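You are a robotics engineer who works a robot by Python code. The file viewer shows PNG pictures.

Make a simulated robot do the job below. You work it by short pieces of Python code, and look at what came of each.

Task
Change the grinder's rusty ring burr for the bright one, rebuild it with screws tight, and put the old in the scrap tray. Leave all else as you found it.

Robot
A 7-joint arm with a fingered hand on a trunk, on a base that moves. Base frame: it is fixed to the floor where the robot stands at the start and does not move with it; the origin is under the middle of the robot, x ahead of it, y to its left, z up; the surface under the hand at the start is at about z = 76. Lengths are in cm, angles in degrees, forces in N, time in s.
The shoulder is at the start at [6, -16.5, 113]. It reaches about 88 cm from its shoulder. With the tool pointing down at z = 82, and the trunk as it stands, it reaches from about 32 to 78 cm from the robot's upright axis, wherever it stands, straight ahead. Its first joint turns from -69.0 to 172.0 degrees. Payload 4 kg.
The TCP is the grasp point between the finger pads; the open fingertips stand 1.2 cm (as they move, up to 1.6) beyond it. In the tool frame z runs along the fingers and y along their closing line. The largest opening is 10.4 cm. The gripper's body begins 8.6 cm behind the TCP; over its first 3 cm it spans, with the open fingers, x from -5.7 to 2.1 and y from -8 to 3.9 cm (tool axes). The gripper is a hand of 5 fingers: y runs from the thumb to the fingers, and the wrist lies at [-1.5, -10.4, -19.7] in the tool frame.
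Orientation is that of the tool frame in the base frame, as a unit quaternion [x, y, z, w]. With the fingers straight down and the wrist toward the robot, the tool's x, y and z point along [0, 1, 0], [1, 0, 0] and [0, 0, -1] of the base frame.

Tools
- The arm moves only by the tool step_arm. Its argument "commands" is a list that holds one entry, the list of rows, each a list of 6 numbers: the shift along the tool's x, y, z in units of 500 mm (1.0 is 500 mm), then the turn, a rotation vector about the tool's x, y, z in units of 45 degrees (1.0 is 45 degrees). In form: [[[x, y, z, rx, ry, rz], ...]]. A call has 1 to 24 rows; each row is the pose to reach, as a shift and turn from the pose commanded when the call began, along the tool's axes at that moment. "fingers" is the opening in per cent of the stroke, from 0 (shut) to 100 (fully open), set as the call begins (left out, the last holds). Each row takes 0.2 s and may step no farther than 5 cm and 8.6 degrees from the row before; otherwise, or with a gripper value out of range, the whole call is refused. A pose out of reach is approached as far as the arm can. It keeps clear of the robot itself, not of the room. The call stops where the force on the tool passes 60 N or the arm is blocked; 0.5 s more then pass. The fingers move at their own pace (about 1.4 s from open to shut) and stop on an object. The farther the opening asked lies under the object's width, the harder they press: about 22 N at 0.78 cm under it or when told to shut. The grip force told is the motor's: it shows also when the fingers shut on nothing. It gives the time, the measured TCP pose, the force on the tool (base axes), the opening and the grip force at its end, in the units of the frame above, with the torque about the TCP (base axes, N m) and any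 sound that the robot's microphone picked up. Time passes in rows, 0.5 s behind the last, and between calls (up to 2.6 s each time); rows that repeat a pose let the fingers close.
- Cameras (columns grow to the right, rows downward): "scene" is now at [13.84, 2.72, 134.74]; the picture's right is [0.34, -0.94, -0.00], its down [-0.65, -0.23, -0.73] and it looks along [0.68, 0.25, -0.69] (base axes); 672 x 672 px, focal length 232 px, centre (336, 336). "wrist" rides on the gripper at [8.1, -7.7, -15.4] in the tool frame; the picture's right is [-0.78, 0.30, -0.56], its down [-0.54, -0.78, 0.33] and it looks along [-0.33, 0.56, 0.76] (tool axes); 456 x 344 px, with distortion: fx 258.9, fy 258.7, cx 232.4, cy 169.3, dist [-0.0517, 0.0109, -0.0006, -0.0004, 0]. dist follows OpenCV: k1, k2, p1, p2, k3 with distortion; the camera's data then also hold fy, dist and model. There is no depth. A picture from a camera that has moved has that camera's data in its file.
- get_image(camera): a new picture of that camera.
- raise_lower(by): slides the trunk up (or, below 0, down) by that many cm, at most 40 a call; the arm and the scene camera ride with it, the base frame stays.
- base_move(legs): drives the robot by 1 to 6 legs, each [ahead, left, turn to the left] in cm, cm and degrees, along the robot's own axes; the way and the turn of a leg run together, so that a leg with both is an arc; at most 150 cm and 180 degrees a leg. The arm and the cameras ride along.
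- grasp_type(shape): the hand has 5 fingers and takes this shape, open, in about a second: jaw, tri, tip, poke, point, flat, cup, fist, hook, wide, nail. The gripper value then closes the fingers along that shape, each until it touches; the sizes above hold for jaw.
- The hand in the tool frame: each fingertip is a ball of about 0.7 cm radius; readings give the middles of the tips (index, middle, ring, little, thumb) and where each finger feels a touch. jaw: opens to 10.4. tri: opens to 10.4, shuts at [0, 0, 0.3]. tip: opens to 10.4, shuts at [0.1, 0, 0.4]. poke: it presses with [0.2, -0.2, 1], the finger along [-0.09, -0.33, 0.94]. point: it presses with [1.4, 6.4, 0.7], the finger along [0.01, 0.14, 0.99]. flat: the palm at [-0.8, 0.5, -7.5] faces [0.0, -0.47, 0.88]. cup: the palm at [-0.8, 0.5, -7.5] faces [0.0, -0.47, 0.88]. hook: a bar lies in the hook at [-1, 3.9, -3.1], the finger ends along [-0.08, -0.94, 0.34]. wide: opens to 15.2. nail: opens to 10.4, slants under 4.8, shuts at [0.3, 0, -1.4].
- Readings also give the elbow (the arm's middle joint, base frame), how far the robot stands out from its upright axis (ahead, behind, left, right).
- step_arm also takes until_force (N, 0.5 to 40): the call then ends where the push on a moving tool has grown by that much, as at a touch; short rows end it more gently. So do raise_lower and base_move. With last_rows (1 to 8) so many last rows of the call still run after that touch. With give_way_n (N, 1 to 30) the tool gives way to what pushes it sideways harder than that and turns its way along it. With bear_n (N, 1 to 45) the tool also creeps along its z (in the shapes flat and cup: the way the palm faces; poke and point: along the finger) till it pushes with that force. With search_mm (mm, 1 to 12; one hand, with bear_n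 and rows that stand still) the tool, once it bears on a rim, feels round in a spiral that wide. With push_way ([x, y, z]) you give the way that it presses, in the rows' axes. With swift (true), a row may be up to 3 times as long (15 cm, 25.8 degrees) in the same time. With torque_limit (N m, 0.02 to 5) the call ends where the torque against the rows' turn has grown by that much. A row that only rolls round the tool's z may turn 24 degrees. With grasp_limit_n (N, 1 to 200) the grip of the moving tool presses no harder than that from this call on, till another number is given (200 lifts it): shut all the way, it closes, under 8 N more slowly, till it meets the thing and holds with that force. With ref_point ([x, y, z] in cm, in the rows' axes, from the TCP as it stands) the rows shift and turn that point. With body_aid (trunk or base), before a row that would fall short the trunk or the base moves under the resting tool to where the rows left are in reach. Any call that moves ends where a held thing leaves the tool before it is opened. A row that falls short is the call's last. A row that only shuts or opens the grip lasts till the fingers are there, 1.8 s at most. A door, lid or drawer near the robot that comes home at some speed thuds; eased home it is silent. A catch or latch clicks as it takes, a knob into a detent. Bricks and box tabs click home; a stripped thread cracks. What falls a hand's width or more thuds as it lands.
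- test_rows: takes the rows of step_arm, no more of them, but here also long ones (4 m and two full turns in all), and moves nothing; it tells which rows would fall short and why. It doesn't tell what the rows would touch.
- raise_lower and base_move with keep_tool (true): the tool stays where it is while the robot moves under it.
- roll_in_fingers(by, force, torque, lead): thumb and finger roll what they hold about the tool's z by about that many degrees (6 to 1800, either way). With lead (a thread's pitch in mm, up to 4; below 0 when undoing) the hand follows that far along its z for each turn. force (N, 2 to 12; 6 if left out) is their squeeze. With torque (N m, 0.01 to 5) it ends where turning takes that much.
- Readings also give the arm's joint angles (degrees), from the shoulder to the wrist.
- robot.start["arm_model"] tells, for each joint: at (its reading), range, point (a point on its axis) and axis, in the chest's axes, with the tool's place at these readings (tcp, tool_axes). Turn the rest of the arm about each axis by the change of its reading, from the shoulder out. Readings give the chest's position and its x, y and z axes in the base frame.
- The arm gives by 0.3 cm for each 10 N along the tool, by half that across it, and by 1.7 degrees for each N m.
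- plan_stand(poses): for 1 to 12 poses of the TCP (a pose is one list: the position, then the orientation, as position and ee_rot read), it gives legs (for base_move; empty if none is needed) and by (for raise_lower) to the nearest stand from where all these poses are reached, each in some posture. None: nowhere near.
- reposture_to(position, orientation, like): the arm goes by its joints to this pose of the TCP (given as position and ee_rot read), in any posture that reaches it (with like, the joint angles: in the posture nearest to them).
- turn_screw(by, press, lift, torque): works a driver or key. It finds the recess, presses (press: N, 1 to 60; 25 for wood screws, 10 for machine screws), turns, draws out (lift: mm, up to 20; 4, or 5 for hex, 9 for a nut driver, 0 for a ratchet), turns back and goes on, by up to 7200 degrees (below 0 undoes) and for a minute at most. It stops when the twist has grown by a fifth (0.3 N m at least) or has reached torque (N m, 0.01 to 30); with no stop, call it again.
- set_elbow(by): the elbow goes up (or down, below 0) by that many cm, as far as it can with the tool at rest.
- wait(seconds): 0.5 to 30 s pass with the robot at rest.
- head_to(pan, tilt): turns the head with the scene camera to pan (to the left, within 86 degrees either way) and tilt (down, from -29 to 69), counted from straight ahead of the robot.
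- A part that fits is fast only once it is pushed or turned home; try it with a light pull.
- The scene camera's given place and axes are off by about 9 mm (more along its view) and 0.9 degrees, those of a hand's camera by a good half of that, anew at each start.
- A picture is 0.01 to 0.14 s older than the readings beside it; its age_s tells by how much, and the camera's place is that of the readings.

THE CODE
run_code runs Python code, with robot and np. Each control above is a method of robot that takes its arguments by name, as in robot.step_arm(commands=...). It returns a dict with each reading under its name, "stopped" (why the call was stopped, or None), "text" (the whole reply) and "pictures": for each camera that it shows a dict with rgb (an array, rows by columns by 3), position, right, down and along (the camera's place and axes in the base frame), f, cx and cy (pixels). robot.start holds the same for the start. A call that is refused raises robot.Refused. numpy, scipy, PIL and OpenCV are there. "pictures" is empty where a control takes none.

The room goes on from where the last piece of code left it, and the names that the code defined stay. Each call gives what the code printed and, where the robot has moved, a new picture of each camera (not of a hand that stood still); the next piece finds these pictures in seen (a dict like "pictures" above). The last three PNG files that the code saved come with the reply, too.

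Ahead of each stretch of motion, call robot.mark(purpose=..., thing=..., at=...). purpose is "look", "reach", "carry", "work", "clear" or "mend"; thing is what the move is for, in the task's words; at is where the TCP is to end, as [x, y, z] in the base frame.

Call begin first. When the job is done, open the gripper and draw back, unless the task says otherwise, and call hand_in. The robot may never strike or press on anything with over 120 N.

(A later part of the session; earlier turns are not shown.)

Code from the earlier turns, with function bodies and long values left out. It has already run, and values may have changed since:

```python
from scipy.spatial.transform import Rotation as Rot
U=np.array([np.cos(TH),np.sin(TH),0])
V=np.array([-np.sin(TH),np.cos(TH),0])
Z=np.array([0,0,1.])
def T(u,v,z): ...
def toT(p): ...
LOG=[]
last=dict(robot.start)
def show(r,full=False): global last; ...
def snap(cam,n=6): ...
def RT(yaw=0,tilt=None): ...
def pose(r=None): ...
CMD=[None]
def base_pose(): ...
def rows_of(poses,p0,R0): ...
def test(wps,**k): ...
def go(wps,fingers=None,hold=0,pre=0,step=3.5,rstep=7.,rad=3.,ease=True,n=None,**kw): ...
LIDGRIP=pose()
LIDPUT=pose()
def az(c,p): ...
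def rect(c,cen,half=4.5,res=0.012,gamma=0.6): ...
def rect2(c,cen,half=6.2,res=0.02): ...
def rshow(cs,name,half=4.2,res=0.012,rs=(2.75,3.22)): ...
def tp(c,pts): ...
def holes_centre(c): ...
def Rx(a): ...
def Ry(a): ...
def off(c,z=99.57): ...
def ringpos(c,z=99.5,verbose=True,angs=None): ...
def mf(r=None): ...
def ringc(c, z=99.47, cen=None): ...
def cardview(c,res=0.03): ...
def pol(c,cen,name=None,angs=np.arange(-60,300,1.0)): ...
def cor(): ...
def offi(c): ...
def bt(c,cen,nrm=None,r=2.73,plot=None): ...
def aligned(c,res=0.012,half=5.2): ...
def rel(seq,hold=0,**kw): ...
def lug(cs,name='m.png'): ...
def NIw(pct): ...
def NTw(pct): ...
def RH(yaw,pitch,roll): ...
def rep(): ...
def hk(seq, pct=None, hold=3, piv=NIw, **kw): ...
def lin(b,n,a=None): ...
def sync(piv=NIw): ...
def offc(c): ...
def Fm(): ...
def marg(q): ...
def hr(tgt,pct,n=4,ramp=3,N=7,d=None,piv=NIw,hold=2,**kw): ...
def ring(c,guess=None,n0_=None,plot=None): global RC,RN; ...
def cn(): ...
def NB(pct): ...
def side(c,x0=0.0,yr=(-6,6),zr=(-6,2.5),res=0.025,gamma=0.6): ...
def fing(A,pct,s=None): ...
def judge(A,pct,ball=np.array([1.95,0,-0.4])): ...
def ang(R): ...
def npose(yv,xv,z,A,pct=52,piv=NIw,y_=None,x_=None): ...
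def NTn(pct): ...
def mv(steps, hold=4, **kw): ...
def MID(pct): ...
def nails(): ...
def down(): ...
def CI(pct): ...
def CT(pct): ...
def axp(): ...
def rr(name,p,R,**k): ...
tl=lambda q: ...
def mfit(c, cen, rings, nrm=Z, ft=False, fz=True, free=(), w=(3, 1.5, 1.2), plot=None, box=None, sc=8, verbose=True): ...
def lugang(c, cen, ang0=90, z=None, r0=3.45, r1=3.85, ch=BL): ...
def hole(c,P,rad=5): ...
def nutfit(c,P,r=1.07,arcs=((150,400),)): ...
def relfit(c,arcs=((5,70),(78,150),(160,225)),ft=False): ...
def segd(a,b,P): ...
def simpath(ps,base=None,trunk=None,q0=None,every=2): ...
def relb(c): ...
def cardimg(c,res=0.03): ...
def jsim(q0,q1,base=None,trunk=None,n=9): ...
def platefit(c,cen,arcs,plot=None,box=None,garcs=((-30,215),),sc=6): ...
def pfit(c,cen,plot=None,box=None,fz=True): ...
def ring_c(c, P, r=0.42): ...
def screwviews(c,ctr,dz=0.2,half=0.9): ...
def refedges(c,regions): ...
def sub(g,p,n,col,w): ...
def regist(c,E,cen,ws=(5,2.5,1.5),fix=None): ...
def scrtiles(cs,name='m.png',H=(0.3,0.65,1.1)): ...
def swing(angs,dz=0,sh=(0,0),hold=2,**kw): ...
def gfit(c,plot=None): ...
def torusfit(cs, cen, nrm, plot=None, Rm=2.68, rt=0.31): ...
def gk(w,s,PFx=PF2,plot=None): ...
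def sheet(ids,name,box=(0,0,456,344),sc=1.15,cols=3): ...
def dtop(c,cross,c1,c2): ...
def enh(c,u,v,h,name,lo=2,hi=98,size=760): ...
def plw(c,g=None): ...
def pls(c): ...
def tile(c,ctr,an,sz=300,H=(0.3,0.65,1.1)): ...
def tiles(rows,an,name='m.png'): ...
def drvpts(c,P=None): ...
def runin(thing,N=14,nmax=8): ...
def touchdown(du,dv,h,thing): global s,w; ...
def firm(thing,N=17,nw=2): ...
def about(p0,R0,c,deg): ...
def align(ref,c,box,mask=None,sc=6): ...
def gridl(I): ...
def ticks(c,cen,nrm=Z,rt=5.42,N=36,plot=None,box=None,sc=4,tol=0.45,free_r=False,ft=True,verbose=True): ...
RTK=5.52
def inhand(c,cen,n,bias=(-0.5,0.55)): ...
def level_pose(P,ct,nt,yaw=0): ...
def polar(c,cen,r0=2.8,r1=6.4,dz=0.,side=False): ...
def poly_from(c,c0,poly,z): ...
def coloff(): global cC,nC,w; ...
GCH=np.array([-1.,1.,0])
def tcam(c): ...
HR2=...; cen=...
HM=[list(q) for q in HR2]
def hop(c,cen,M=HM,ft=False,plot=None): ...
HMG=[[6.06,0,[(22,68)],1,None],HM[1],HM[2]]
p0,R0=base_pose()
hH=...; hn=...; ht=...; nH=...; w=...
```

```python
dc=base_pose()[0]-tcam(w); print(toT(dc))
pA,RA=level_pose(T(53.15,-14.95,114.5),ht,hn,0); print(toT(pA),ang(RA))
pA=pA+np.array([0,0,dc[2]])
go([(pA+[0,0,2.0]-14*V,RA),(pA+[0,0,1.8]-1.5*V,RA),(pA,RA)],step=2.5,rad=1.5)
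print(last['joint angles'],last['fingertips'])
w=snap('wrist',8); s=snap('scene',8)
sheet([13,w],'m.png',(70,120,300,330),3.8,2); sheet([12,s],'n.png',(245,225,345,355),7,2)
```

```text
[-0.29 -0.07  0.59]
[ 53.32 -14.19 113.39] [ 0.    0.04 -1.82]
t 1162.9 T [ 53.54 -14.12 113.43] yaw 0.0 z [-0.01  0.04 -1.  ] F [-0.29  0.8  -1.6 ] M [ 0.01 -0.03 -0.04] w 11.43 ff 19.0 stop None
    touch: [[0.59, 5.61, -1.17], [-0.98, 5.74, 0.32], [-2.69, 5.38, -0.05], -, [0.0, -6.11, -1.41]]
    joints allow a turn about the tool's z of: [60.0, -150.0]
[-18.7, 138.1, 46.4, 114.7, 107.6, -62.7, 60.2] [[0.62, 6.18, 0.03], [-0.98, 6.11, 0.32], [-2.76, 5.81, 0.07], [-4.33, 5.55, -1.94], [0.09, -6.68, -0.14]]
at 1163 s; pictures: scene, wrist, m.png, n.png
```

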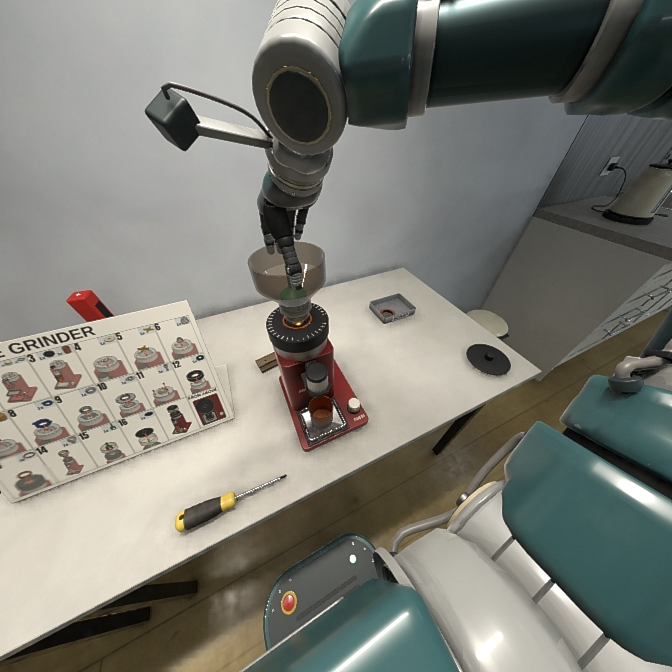

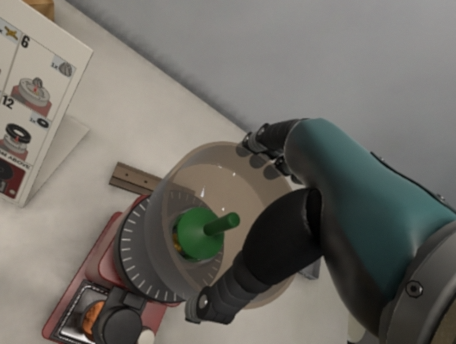

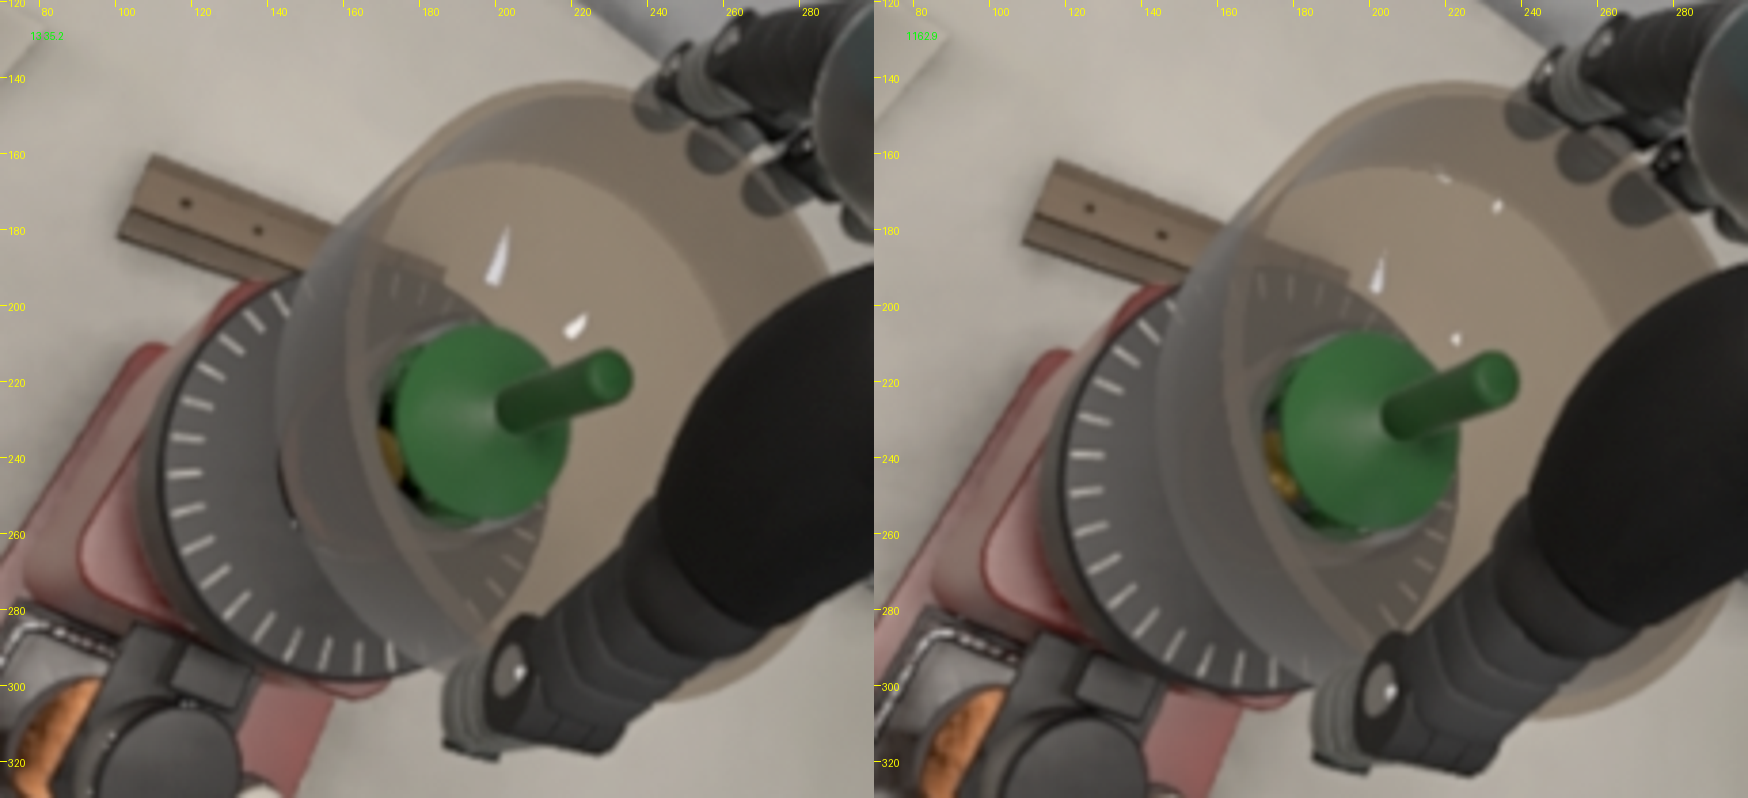

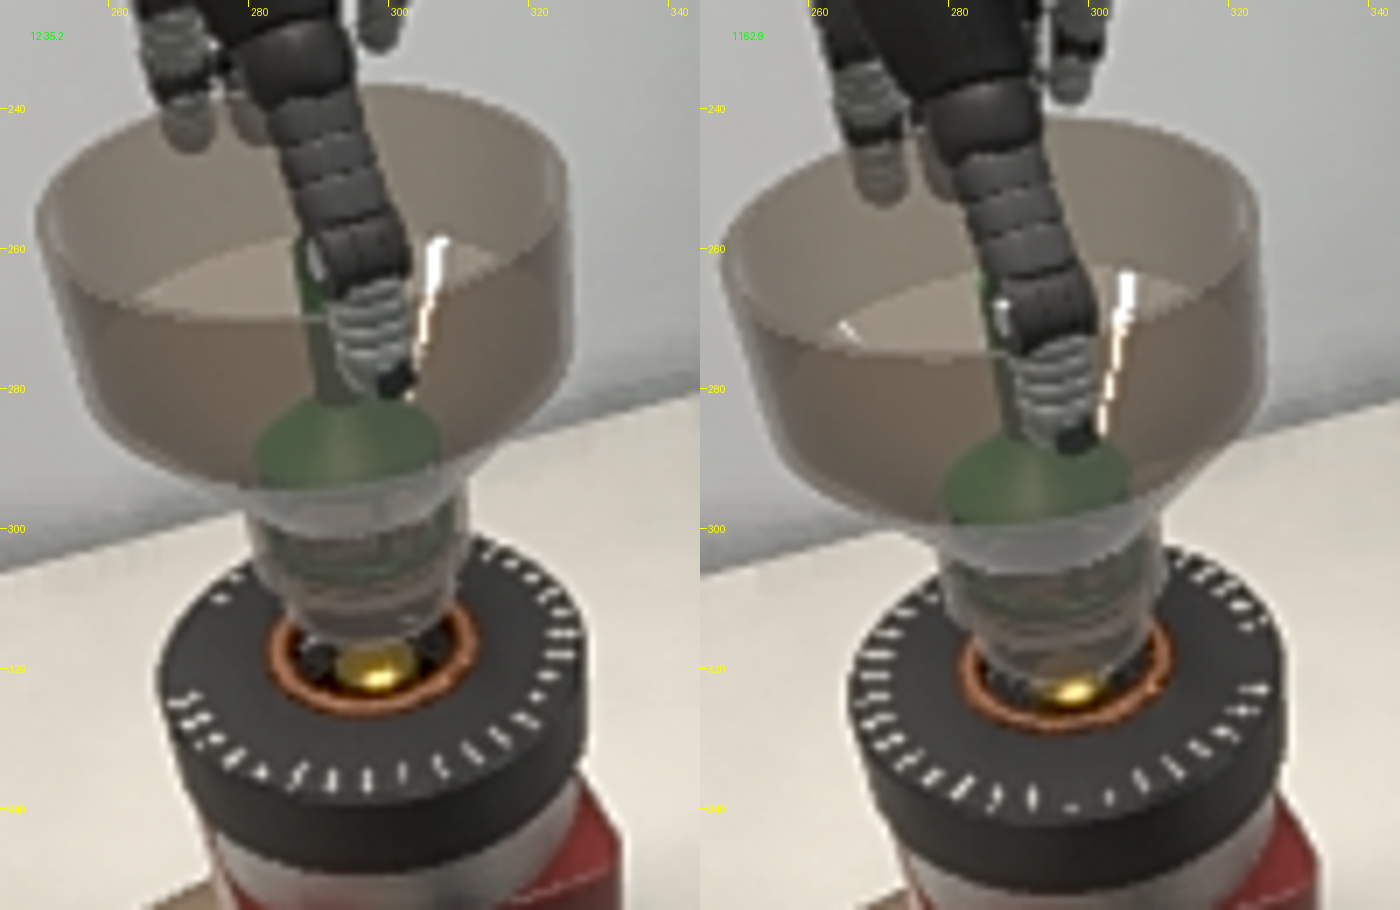

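```python
HMS=[[6.06,0,[(22,68)],1,None],[6.06,HM[1][1],[(95,170)],-1,None],HM[2]]
def hoprel(c,cen,plot=None,M=HMS):
    cc_,_=ticks(c,T(53.2,-14.95,101.55),rt=RTK,tol=0.6,verbose=False); cc_,_=ticks(c,cc_,rt=RTK,ft=False,verbose=False,nrm=Z+np.radians(0.6)*U-np.radians(0.6)*V)
    ce,n,_=mfit(c,cen,M,ft=True,w=(4,2,1.2),verbose=False,plot=plot,box=(110,130,300,330),sc=4)
    f=lambda h:((ce+h*n-cc_)@np.c_[U,V,Z]).round(2)
    print(c['rd']['clock'],'collar',(cc_@np.c_[U,V,Z]).round(2),'rim',f(0),'guard',f(-6.92),'spigot',f(-11.6),'tilt',np.degrees(toT(n*100)[:2]/100).round(1),'in tool',(c['R'].T@(ce-tcam(c))).round(2)); return ce,n,cc_
hoprel(LOG[9],T(53.25,-14.9,111.85)); hoprel(LOG[11],T(53.25,-14.9,111.85),plot='n.png'); hoprel(LOG[13],T(53.3,-14.9,115.2))
hH,nH,cc_=hoprel(w,tcam(w)+w['R']@ht,plot='m.png')
```

```text
30.0 collar [ 53.09 -14.85 101.44] rim [-0.02  0.03 10.37] guard [-0.02  0.05  3.45] spigot [-0.01  0.06 -1.23] tilt [-0.  -0.2] in tool [-0.8  -0.15  5.23]
33.3 collar [ 53.15 -14.94 101.61] rim [ 0.12  0.04 10.33] guard [0.11 0.   3.41] spigot [ 0.1  -0.02 -1.27] tilt [0.1 0.3] in tool [-0.71 -0.04 -0.73]
35.2 collar [ 53.27 -14.81 101.37] rim [ 0.24 -0.05 13.7 ] guard [ 0.26 -0.15  6.78] spigot [ 0.27 -0.21  2.1 ] tilt [-0.2  0.8] in tool [-0.72  0.01 -0.62]
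1162.9 collar [ 53.08 -14.85 101.49] rim [ 0.24  0.12 13.06] guard [0.21 0.04 6.14] spigot [ 0.19 -0.01  1.46] tilt [0.2 0.7] in tool [-0.7  -0.16 -1.15]
at 1163 s; pictures: n.png, m.png
```

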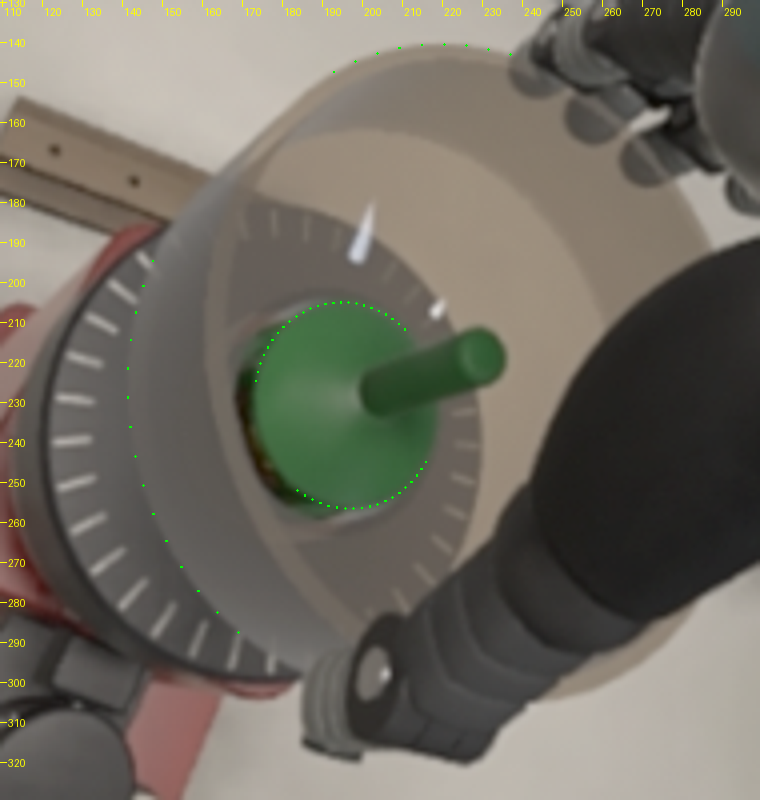

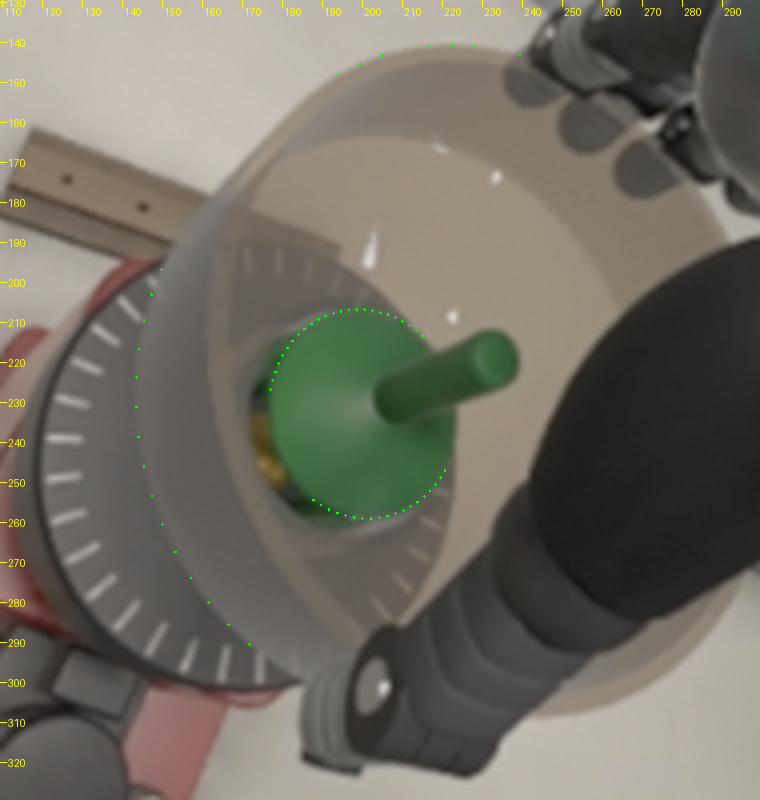

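```python
p0,R0=base_pose()
go([(p0-0.2*U+0.03*V-[0,0,0.75],R0)],n=3)
w=snap('wrist',6)
hH,nH,cc_=hoprel(w,hH-[0,0,.75])
```

```text
t 1163.7 T [ 53.33 -14.1  112.78] yaw 0.0 z [-0.01  0.04 -1.  ] F [ 0.38  0.81 -1.  ] M [ 0.01 -0.02  0.02] w 11.43 ff 19.0 stop None
    touch: [[0.61, 5.69, -1.22], [-0.99, 5.72, 0.25], [-2.67, 5.37, -0.13], -, [0.1, -6.1, -1.38]]
    joints allow a turn about the tool's z of: [60.0, -150.0]
1163.7 collar [ 53.14 -14.91 101.63] rim [ 0.05  0.16 12.23] guard [0.03 0.05 5.31] spigot [ 0.01 -0.02  0.63] tilt [0.2 0.9] in tool [-0.7  -0.14 -1.11]
at 1164 s; pictures: scene, wrist
```

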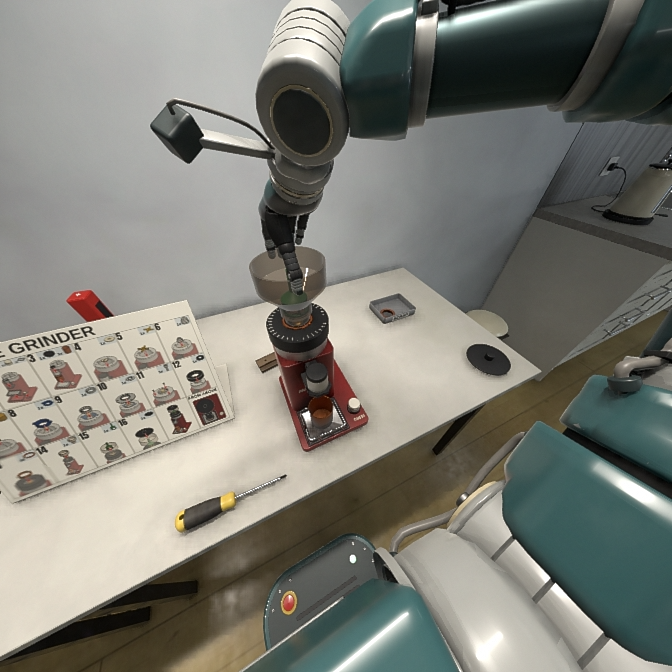

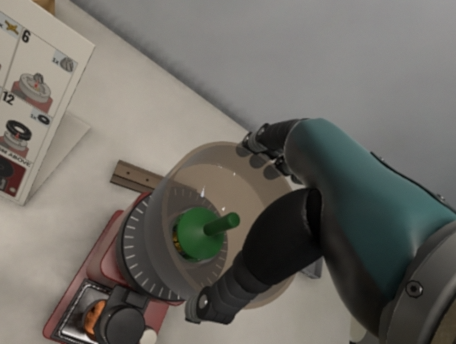

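```python
p0,R0=base_pose()
sp=p0+R0@(w['R'].T@(hH-11.6*nH-tcam(w)))
Q=Rot.from_rotvec(np.radians(0.7)*U).as_matrix(); p1=sp+Q@(p0-sp)+0.02*V; R1=Q@R0
print(toT(p1-p0))
ps=[(p1-[0,0,z],R1) for z in np.arange(0.1,2.7,0.17)]
r=show(robot.step_arm(commands=[rows_of(ps,p0,R0)],until_force=3)); CMD[0]=None
w=snap('wrist',6); s=snap('scene',6)
hH,nH,cc_=hoprel(w,tcam(w)+w['R']@ht)
sheet([10,s],'n.png',(245,240,345,355),7,2)
```

```text
[ 0.   -0.11  0.01]
t 1167.1 T [ 53.16 -14.25 110.85] yaw 0.0 z [-0.    0.04 -1.  ] F [ 0.47  1.22 -1.1 ] M [ 0.03 -0.06 -0.01] w 11.34 ff 19.0 stop stopped in row 14: the force on the tool changed by as much as was asked; the commanded pose now lies on the row's line, as far along as the tool got
    touch: [[0.7, 5.46, -1.22], [-0.97, 5.74, 0.32], [-2.66, 5.48, -0.03], -, [-0.06, -6.12, -1.26]]
    joints allow a turn about the tool's z of: [60.0, -160.0]
    stopped in row 14: the force on the tool changed by as much as was asked; the commanded pose now lies on the row's line, as far along as the tool got
1167.1 collar [ 53.13 -14.99 101.54] rim [-0.03  0.06 10.33] guard [-0.01 -0.01  3.41] spigot [ 0.   -0.05 -1.27] tilt [-0.2  0.6] in tool [-0.73 -0.22 -1.11]
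at 1167 s; pictures: scene, wrist, n.png
```

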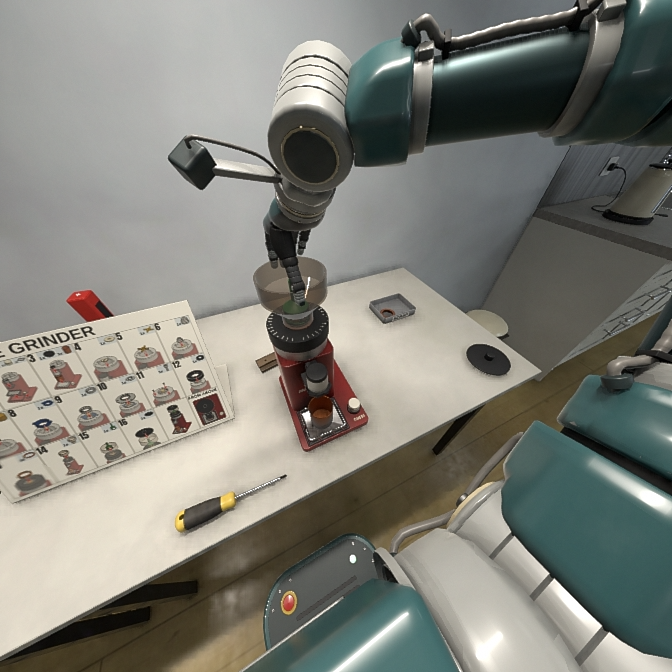

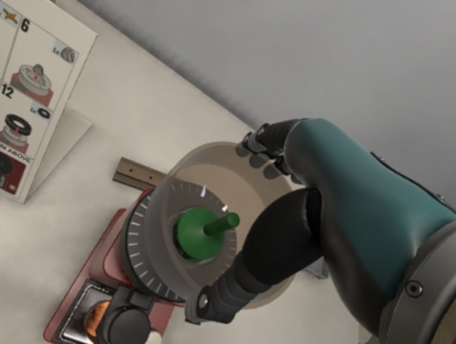

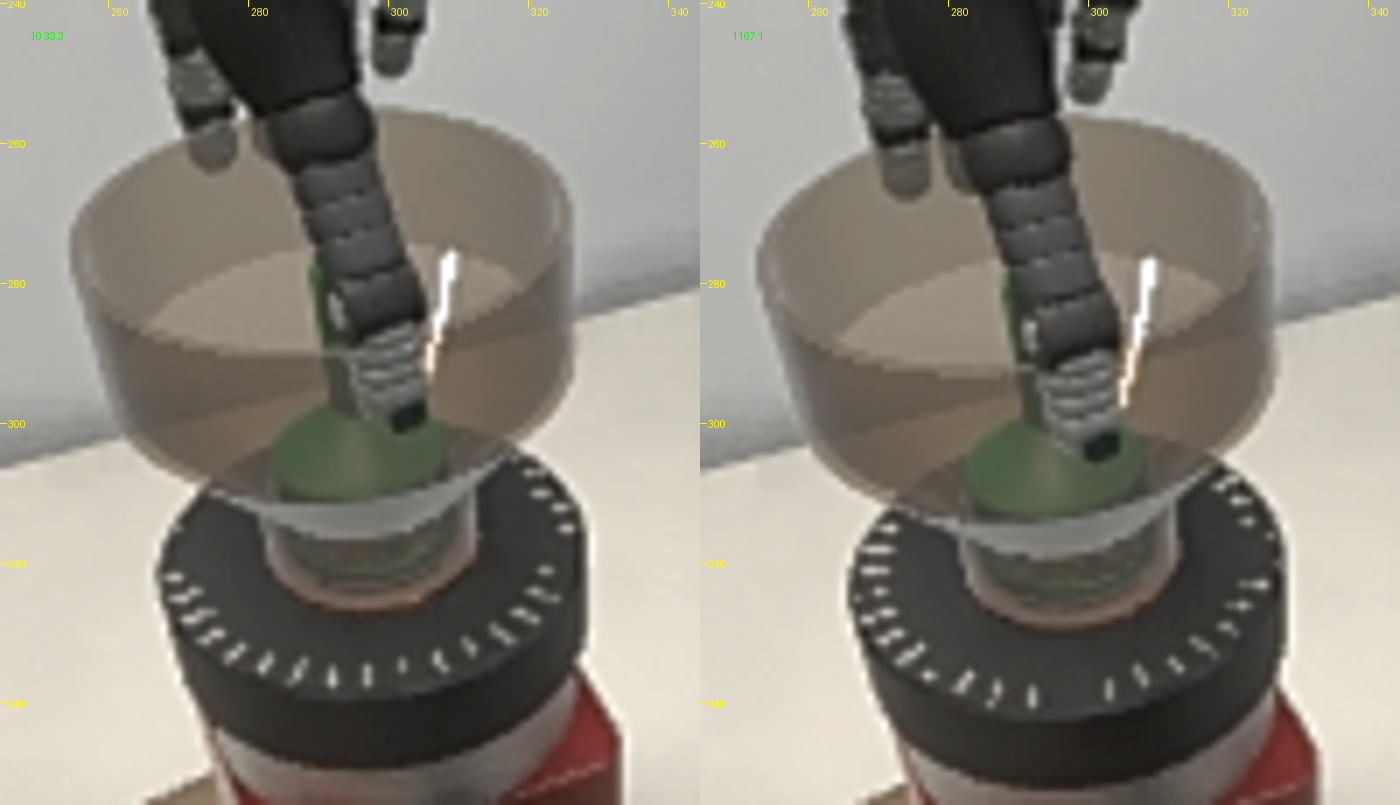

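```python
robot.mark(purpose='work',thing='hopper (press home)',at=[float(a) for a in np.array(last['position'])-[0,0,0.2]])
r=show(robot.step_arm(commands=[[[0,0,0,0,0,0]]*4],bear_n=7)); CMD[0]=None
p0,R0=pose()
robot.mark(purpose='clear',thing='hopper',at=[float(a) for a in T(53.3,-14.3,117)])
go([(p0+[0,0,2.5],R0),(T(53.3,-14.3,117.2),RT(0))],pre=4,fingers=98,step=2,rad=1)
w=snap('wrist',6); s=snap('scene',6)
hH,nH,cc_=hoprel(w,T(53.15,-14.9,111.85))
sheet([9,w],'m.png',(90,150,290,330),4.3,2); sheet([8,s],'n.png',(245,240,345,355),7,2)
sheet([3,5,7],'o.png',(110,120,310,330),3.2,3)
for i in (5,7): print(LOG[i]['rd']['fingertips'],LOG[i]['rd'].get('touch'))
print(toT(LIDPUT[0]),toT(LIDGRIP[0]))
```

```text
t 1168.0 T [ 53.13 -14.08 110.74] yaw 0.0 z [ 0.    0.04 -1.  ] F [-0.8  -0.06  5.6 ] M [-0.   -0.08 -0.01] w 11.43 ff 19.4 stop None
    mean force: [-0.32, -0.5, 4.49]
    touch: [[0.58, 5.53, -1.19], [-0.96, 5.78, 0.35], [-2.67, 5.39, 0.03], -, [-0.03, -6.1, -1.44]]
    joints allow a turn about the tool's z of: [60.0, -160.0]
t 1172.0 T [ 53.3  -14.52 116.92] yaw -0.1 z [-0.01  0.01 -1.  ] F [-0.71 -0.33  0.8 ] M [-0.01  0.02  0.02] w 14.8 ff 0.0 stop None
    joints allow a turn about the tool's z of: [50.0, -140.0]
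1172.0 collar [ 53.2  -14.94 101.87] rim [-0.05 -0.03 10.19] guard [0.03 0.03 3.27] spigot [ 0.08  0.07 -1.41] tilt [-0.6 -0.5] in tool [-0.45 -0.28  4.97]
[[0.95, 2.97, 0.44], [-0.86, 3.13, 0.4], [-2.51, -0.73, -5.46], [-3.72, -0.81, -6.07], [-0.01, -3.24, 0.31]] None
[[0.96, 0.93, 0.37], [-0.86, 1.19, 0.39], [-2.42, -0.56, -6.5], [-3.65, -0.58, -7.01], [-0.06, -1.81, 0.3]] [[0.75, 0.7, 0.35], [-0.75, 0.73, 0.36], None, None, [-0.11, -1.27, 0.3]]
[ 40.2  -67.99  78.22] [ 53.12 -14.85 113.51]
at 1172 s; pictures: scene, wrist, m.png, n.png, o.png
```

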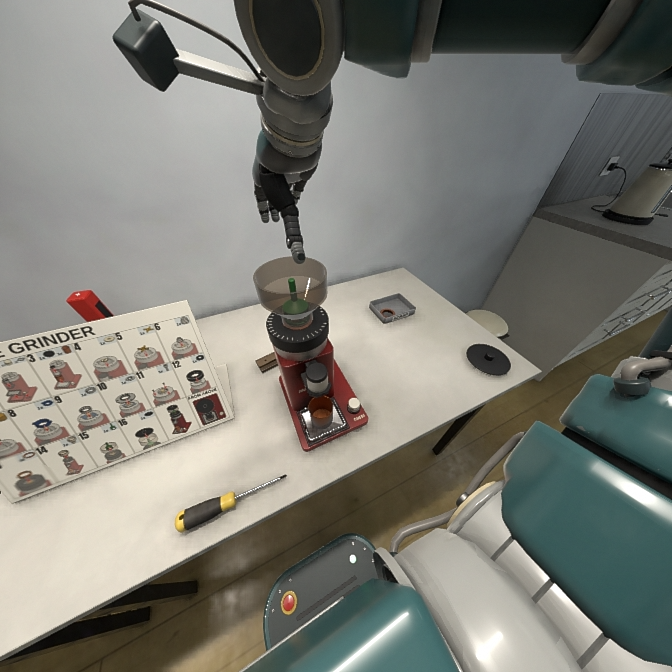

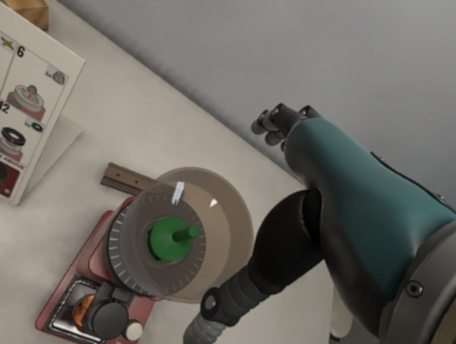

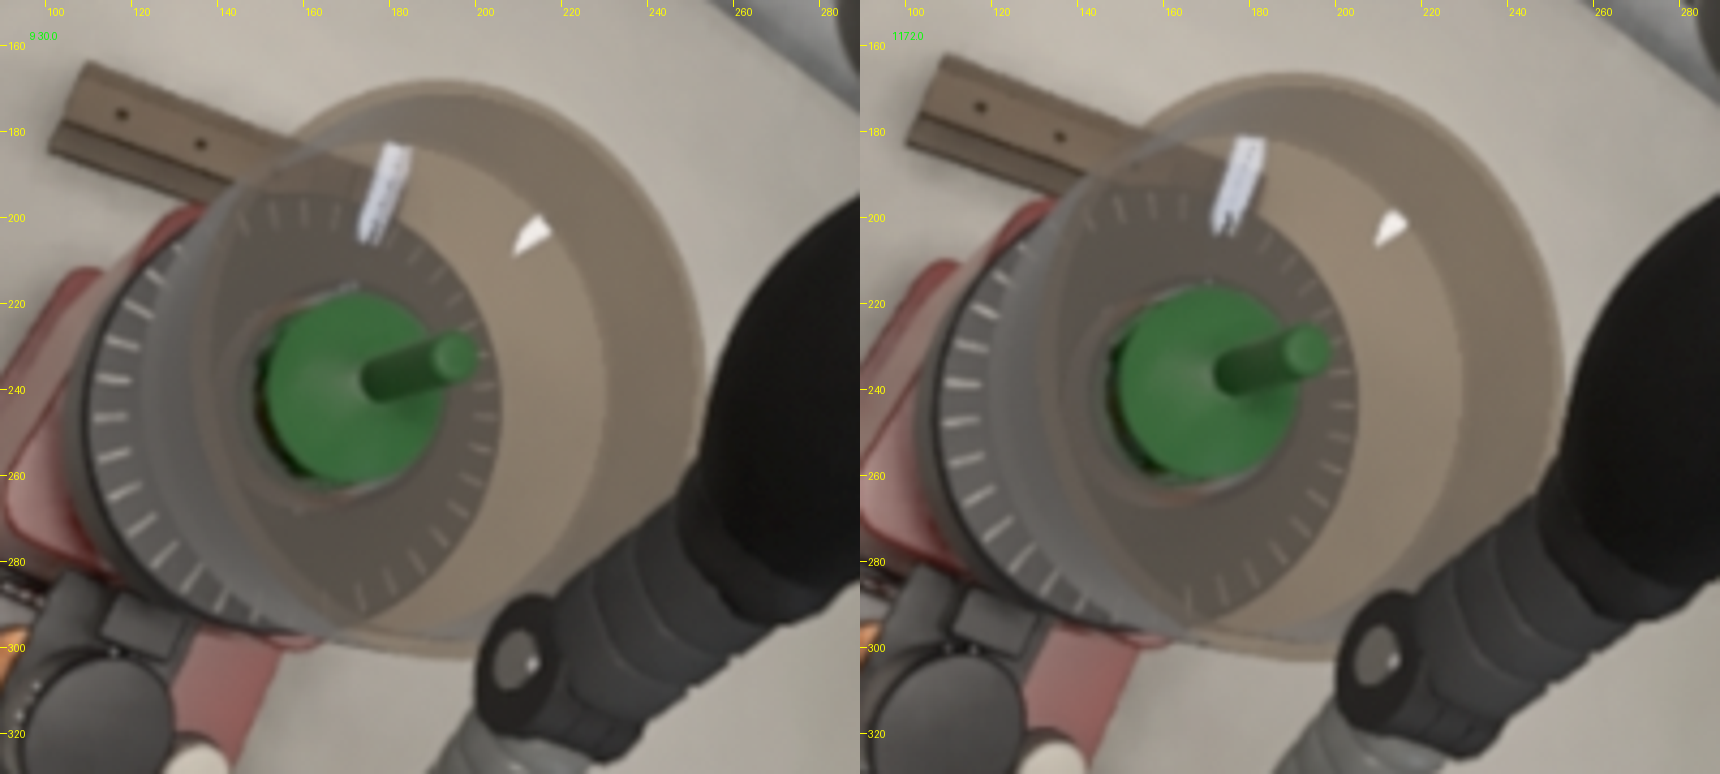

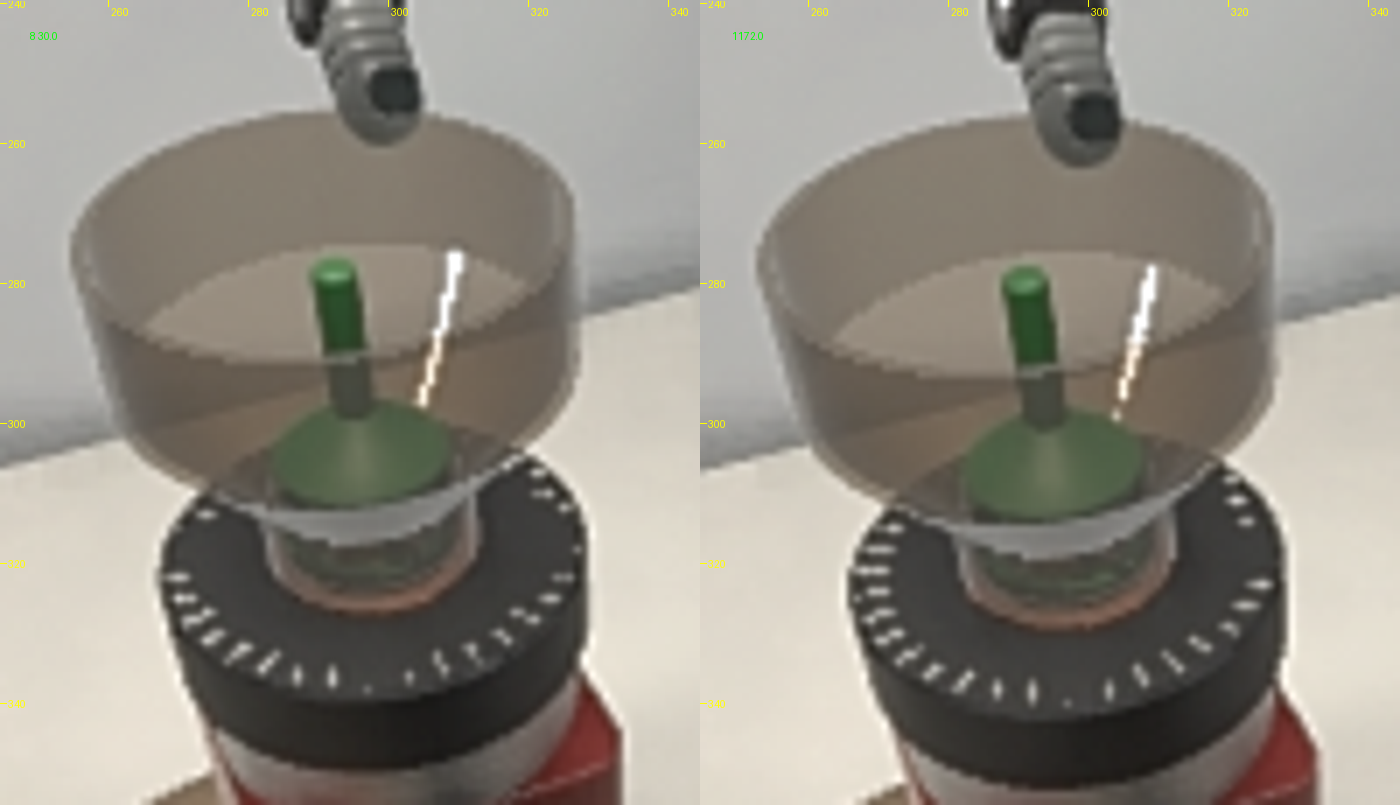

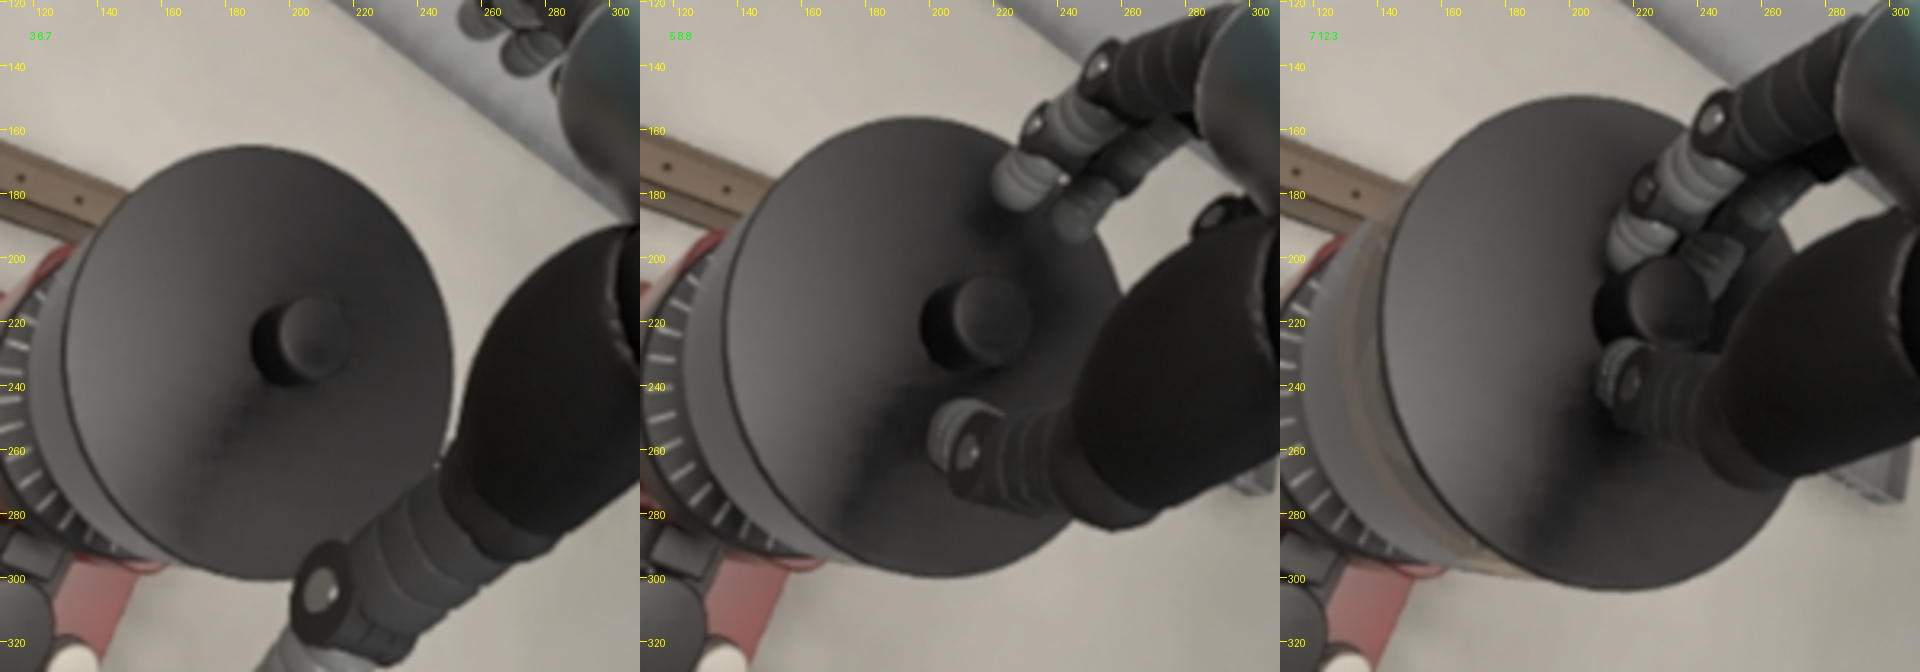

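```python
robot.mark(purpose='reach',thing='lid',at=[float(a) for a in T(40.2,-68,78.2)])
show(robot.grasp_type(shape='tri')); CMD[0]=None
wps=[(T(51,-27,117.5),RT(0)),(T(41,-64,95),RT(0)),(T(40.2,-68,86),RT(0)),(T(40.2,-68,81.2),RT(0))]
test(wps+[(T(40.2,-68,78),RT(0))])
go(wps,fingers=48,rad=3)
print(last['joint angles'])
w=snap('wrist',6); s=snap('scene',4)
LM=[[6.15,0,[(-25,60),(200,250)],1,None],[6.15,-0.3,[(90,185)],1,None]]
def lid(c,cen,M,ft=False,plot=None,**k):
    ce,n,rg=mfit(c,cen,M,ft=ft,w=(5,2,1.2),verbose=False,plot=plot,box=(110,120,310,330),sc=4,**k)
    print(c['rd']['clock'],'lid',(ce@np.c_[U,V,Z]).round(2),'tilt',np.degrees(toT(n*100)[:2]/100).round(1),'in tool',(c['R'].T@(ce-tcam(c))).round(2),[(round(float(q[0]),2),round(float(q[1]),2)) for q in rg]); return ce,n
LM=[[6.15,0,[(-25,5),(25,65),(185,215)],1,None],[6.15,-0.3,[(85,175)],1,None]]
lid(LOG[5],T(53.15,-14.9,112.2),LM,plot='n.png'); lid(LOG[3],T(53.15,-14.9,112.2),LM); 
lL,_=lid(w,T(39.95,-68,76.9),LM,plot='m.png')
```

```text
t 1172.9 T [ 53.28 -14.5  116.92] yaw -0.1 z [-0.01  0.01 -1.  ] F [ 0.2  0.9 -0.3] M [-0.01 -0.    0.01] w 10.4 ff 0.0 stop None
24 every row is in reach
fingertips at the last pose, as now bent (base frame): [[70.9, -40.8, 77.9], [71.6, -42.5, 77.7], [66.3, -46.8, 83.3], [66.7, -47.9, 83.7], [60.3, -46.6, 77.9]]
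t 1178.1 T [ 40.54 -67.99  81.26] yaw 0.0 z [ 0. -0. -1.] F [-0.36  0.17 -0.2 ] M [-0.01  0.    0.01] w 4.95 ff 0.0 stop None
    joints allow a turn about the tool's z of: [200.0, -60.0]
[-9.2, 52.3, 54.4, 76.0, 65.1, -85.0, -42.4]
8.8 lid [ 53.16 -14.93 112.05] tilt [0. 0.] in tool [-0.35  0.13  3.58] [(6.15, 0.0), (6.15, -0.3)]
6.7 lid [ 53.13 -14.94 112.05] tilt [ 0. -0.] in tool [-0.47 -0.04  5.48] [(6.15, 0.0), (6.15, -0.3)]
1178.1 lid [ 39.86 -68.32  77.27] tilt [ 0. -0.] in tool [-0.18 -0.77  3.93] [(6.15, 0.0), (6.15, -0.3)]
at 1178 s; pictures: scene, wrist, n.png, m.png
```

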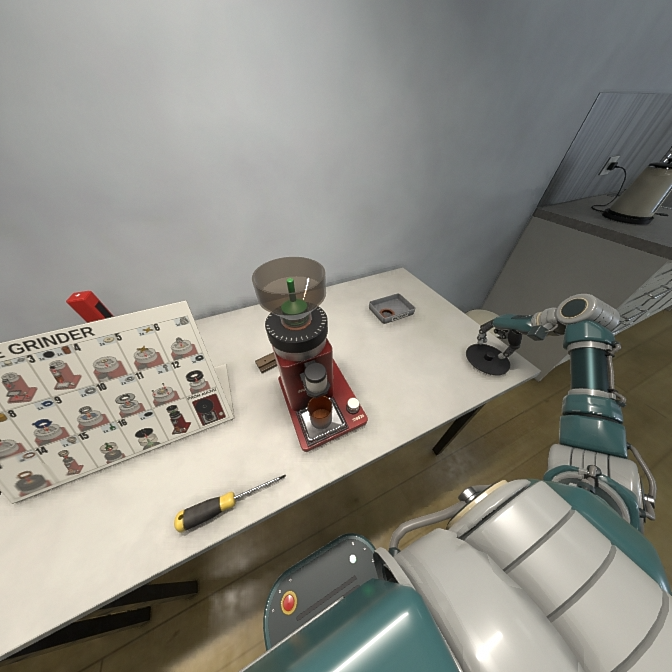

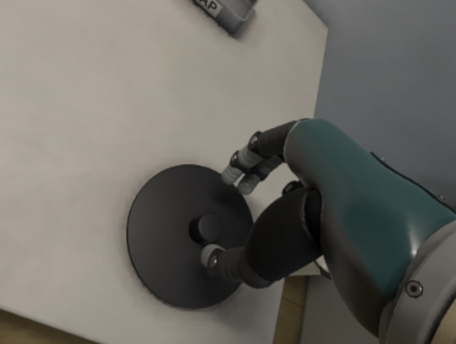

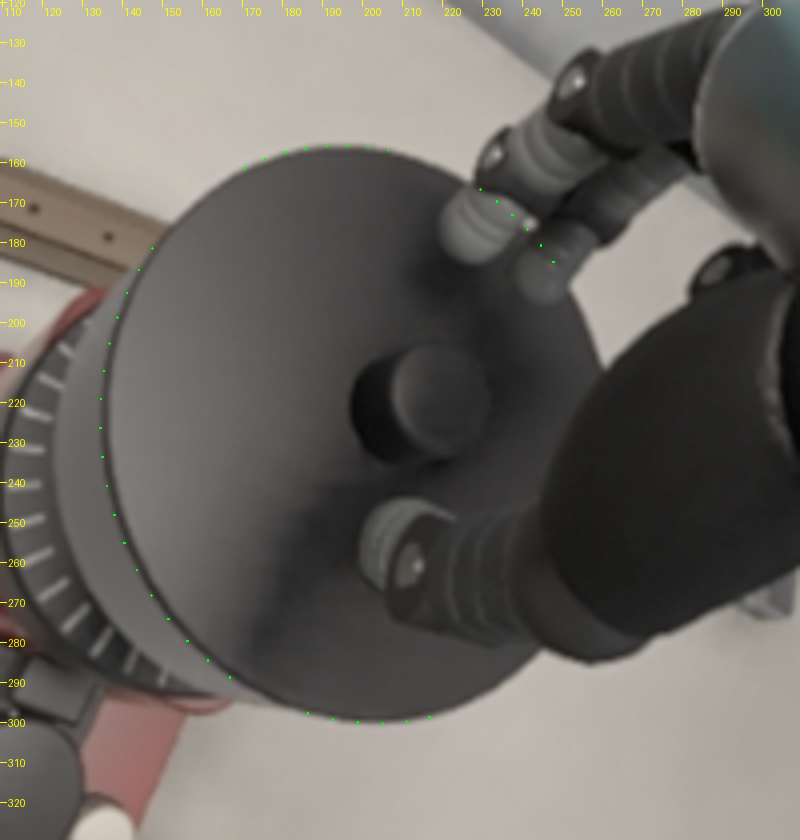

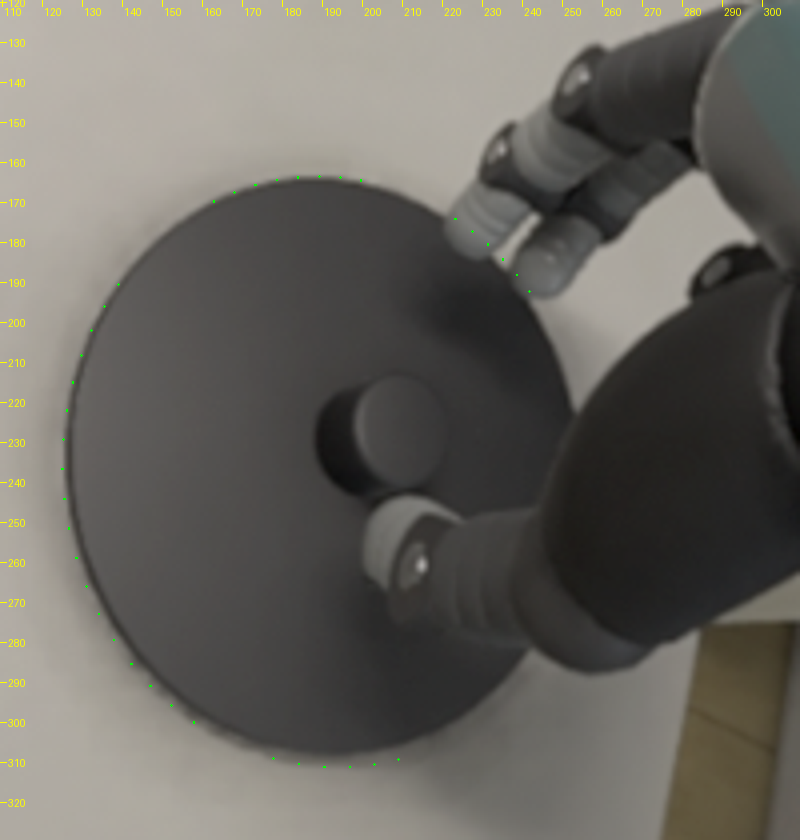

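```python
def lid(c,cen,M,ft=False,plot=None,w_=(3,1.5,1.0),**k):
    ce,n,rg=mfit(c,cen,M,ft=ft,w=w_,verbose=False,plot=plot,box=(110,120,310,330),sc=4,**k)
    print(c['rd']['clock'],'lid',(ce@np.c_[U,V,Z]).round(2),'tilt',np.degrees(toT(n*100)[:2]/100).round(1),'in tool',(c['R'].T@(ce-tcam(c))).round(2),[(round(float(q[0]),2),round(float(q[1]),2)) for q in rg]); return ce,n
LM=[[6.15,0,[(-48,-30),(15,65),(195,228)],1,None],[6.15,-0.3,[(85,175)],1,None]]
lid(LOG[5],T(53.15,-14.9,112.1),LM); 
lL,_=lid(w,T(40.1,-68.35,76.9),LM,plot='m.png')
LMG=[[6.15,0,[(15,65),(195,228)],1,None],[6.15,-0.3,[(85,175)],1,None]]
lid(LOG[7],T(53.1,-14.9,114.7),LMG,ft=True,plot='n.png',w_=(5,2,1))
```

```text
8.8 lid [ 53.16 -14.93 112.04] tilt [0. 0.] in tool [-0.35  0.13  3.59] [(6.15, 0.0), (6.15, -0.3)]
1178.1 lid [ 40.06 -68.35  76.83] tilt [ 0. -0.] in tool [-0.21 -0.58  4.37] [(6.15, 0.0), (6.15, -0.3)]
12.3 lid [ 53.25 -15.12 114.54] tilt [0.6 2.6] in tool [-0.26 -0.09  1.54] [(6.15, 0.0), (6.15, -0.3)]
at 1178 s; pictures: m.png, n.png
```

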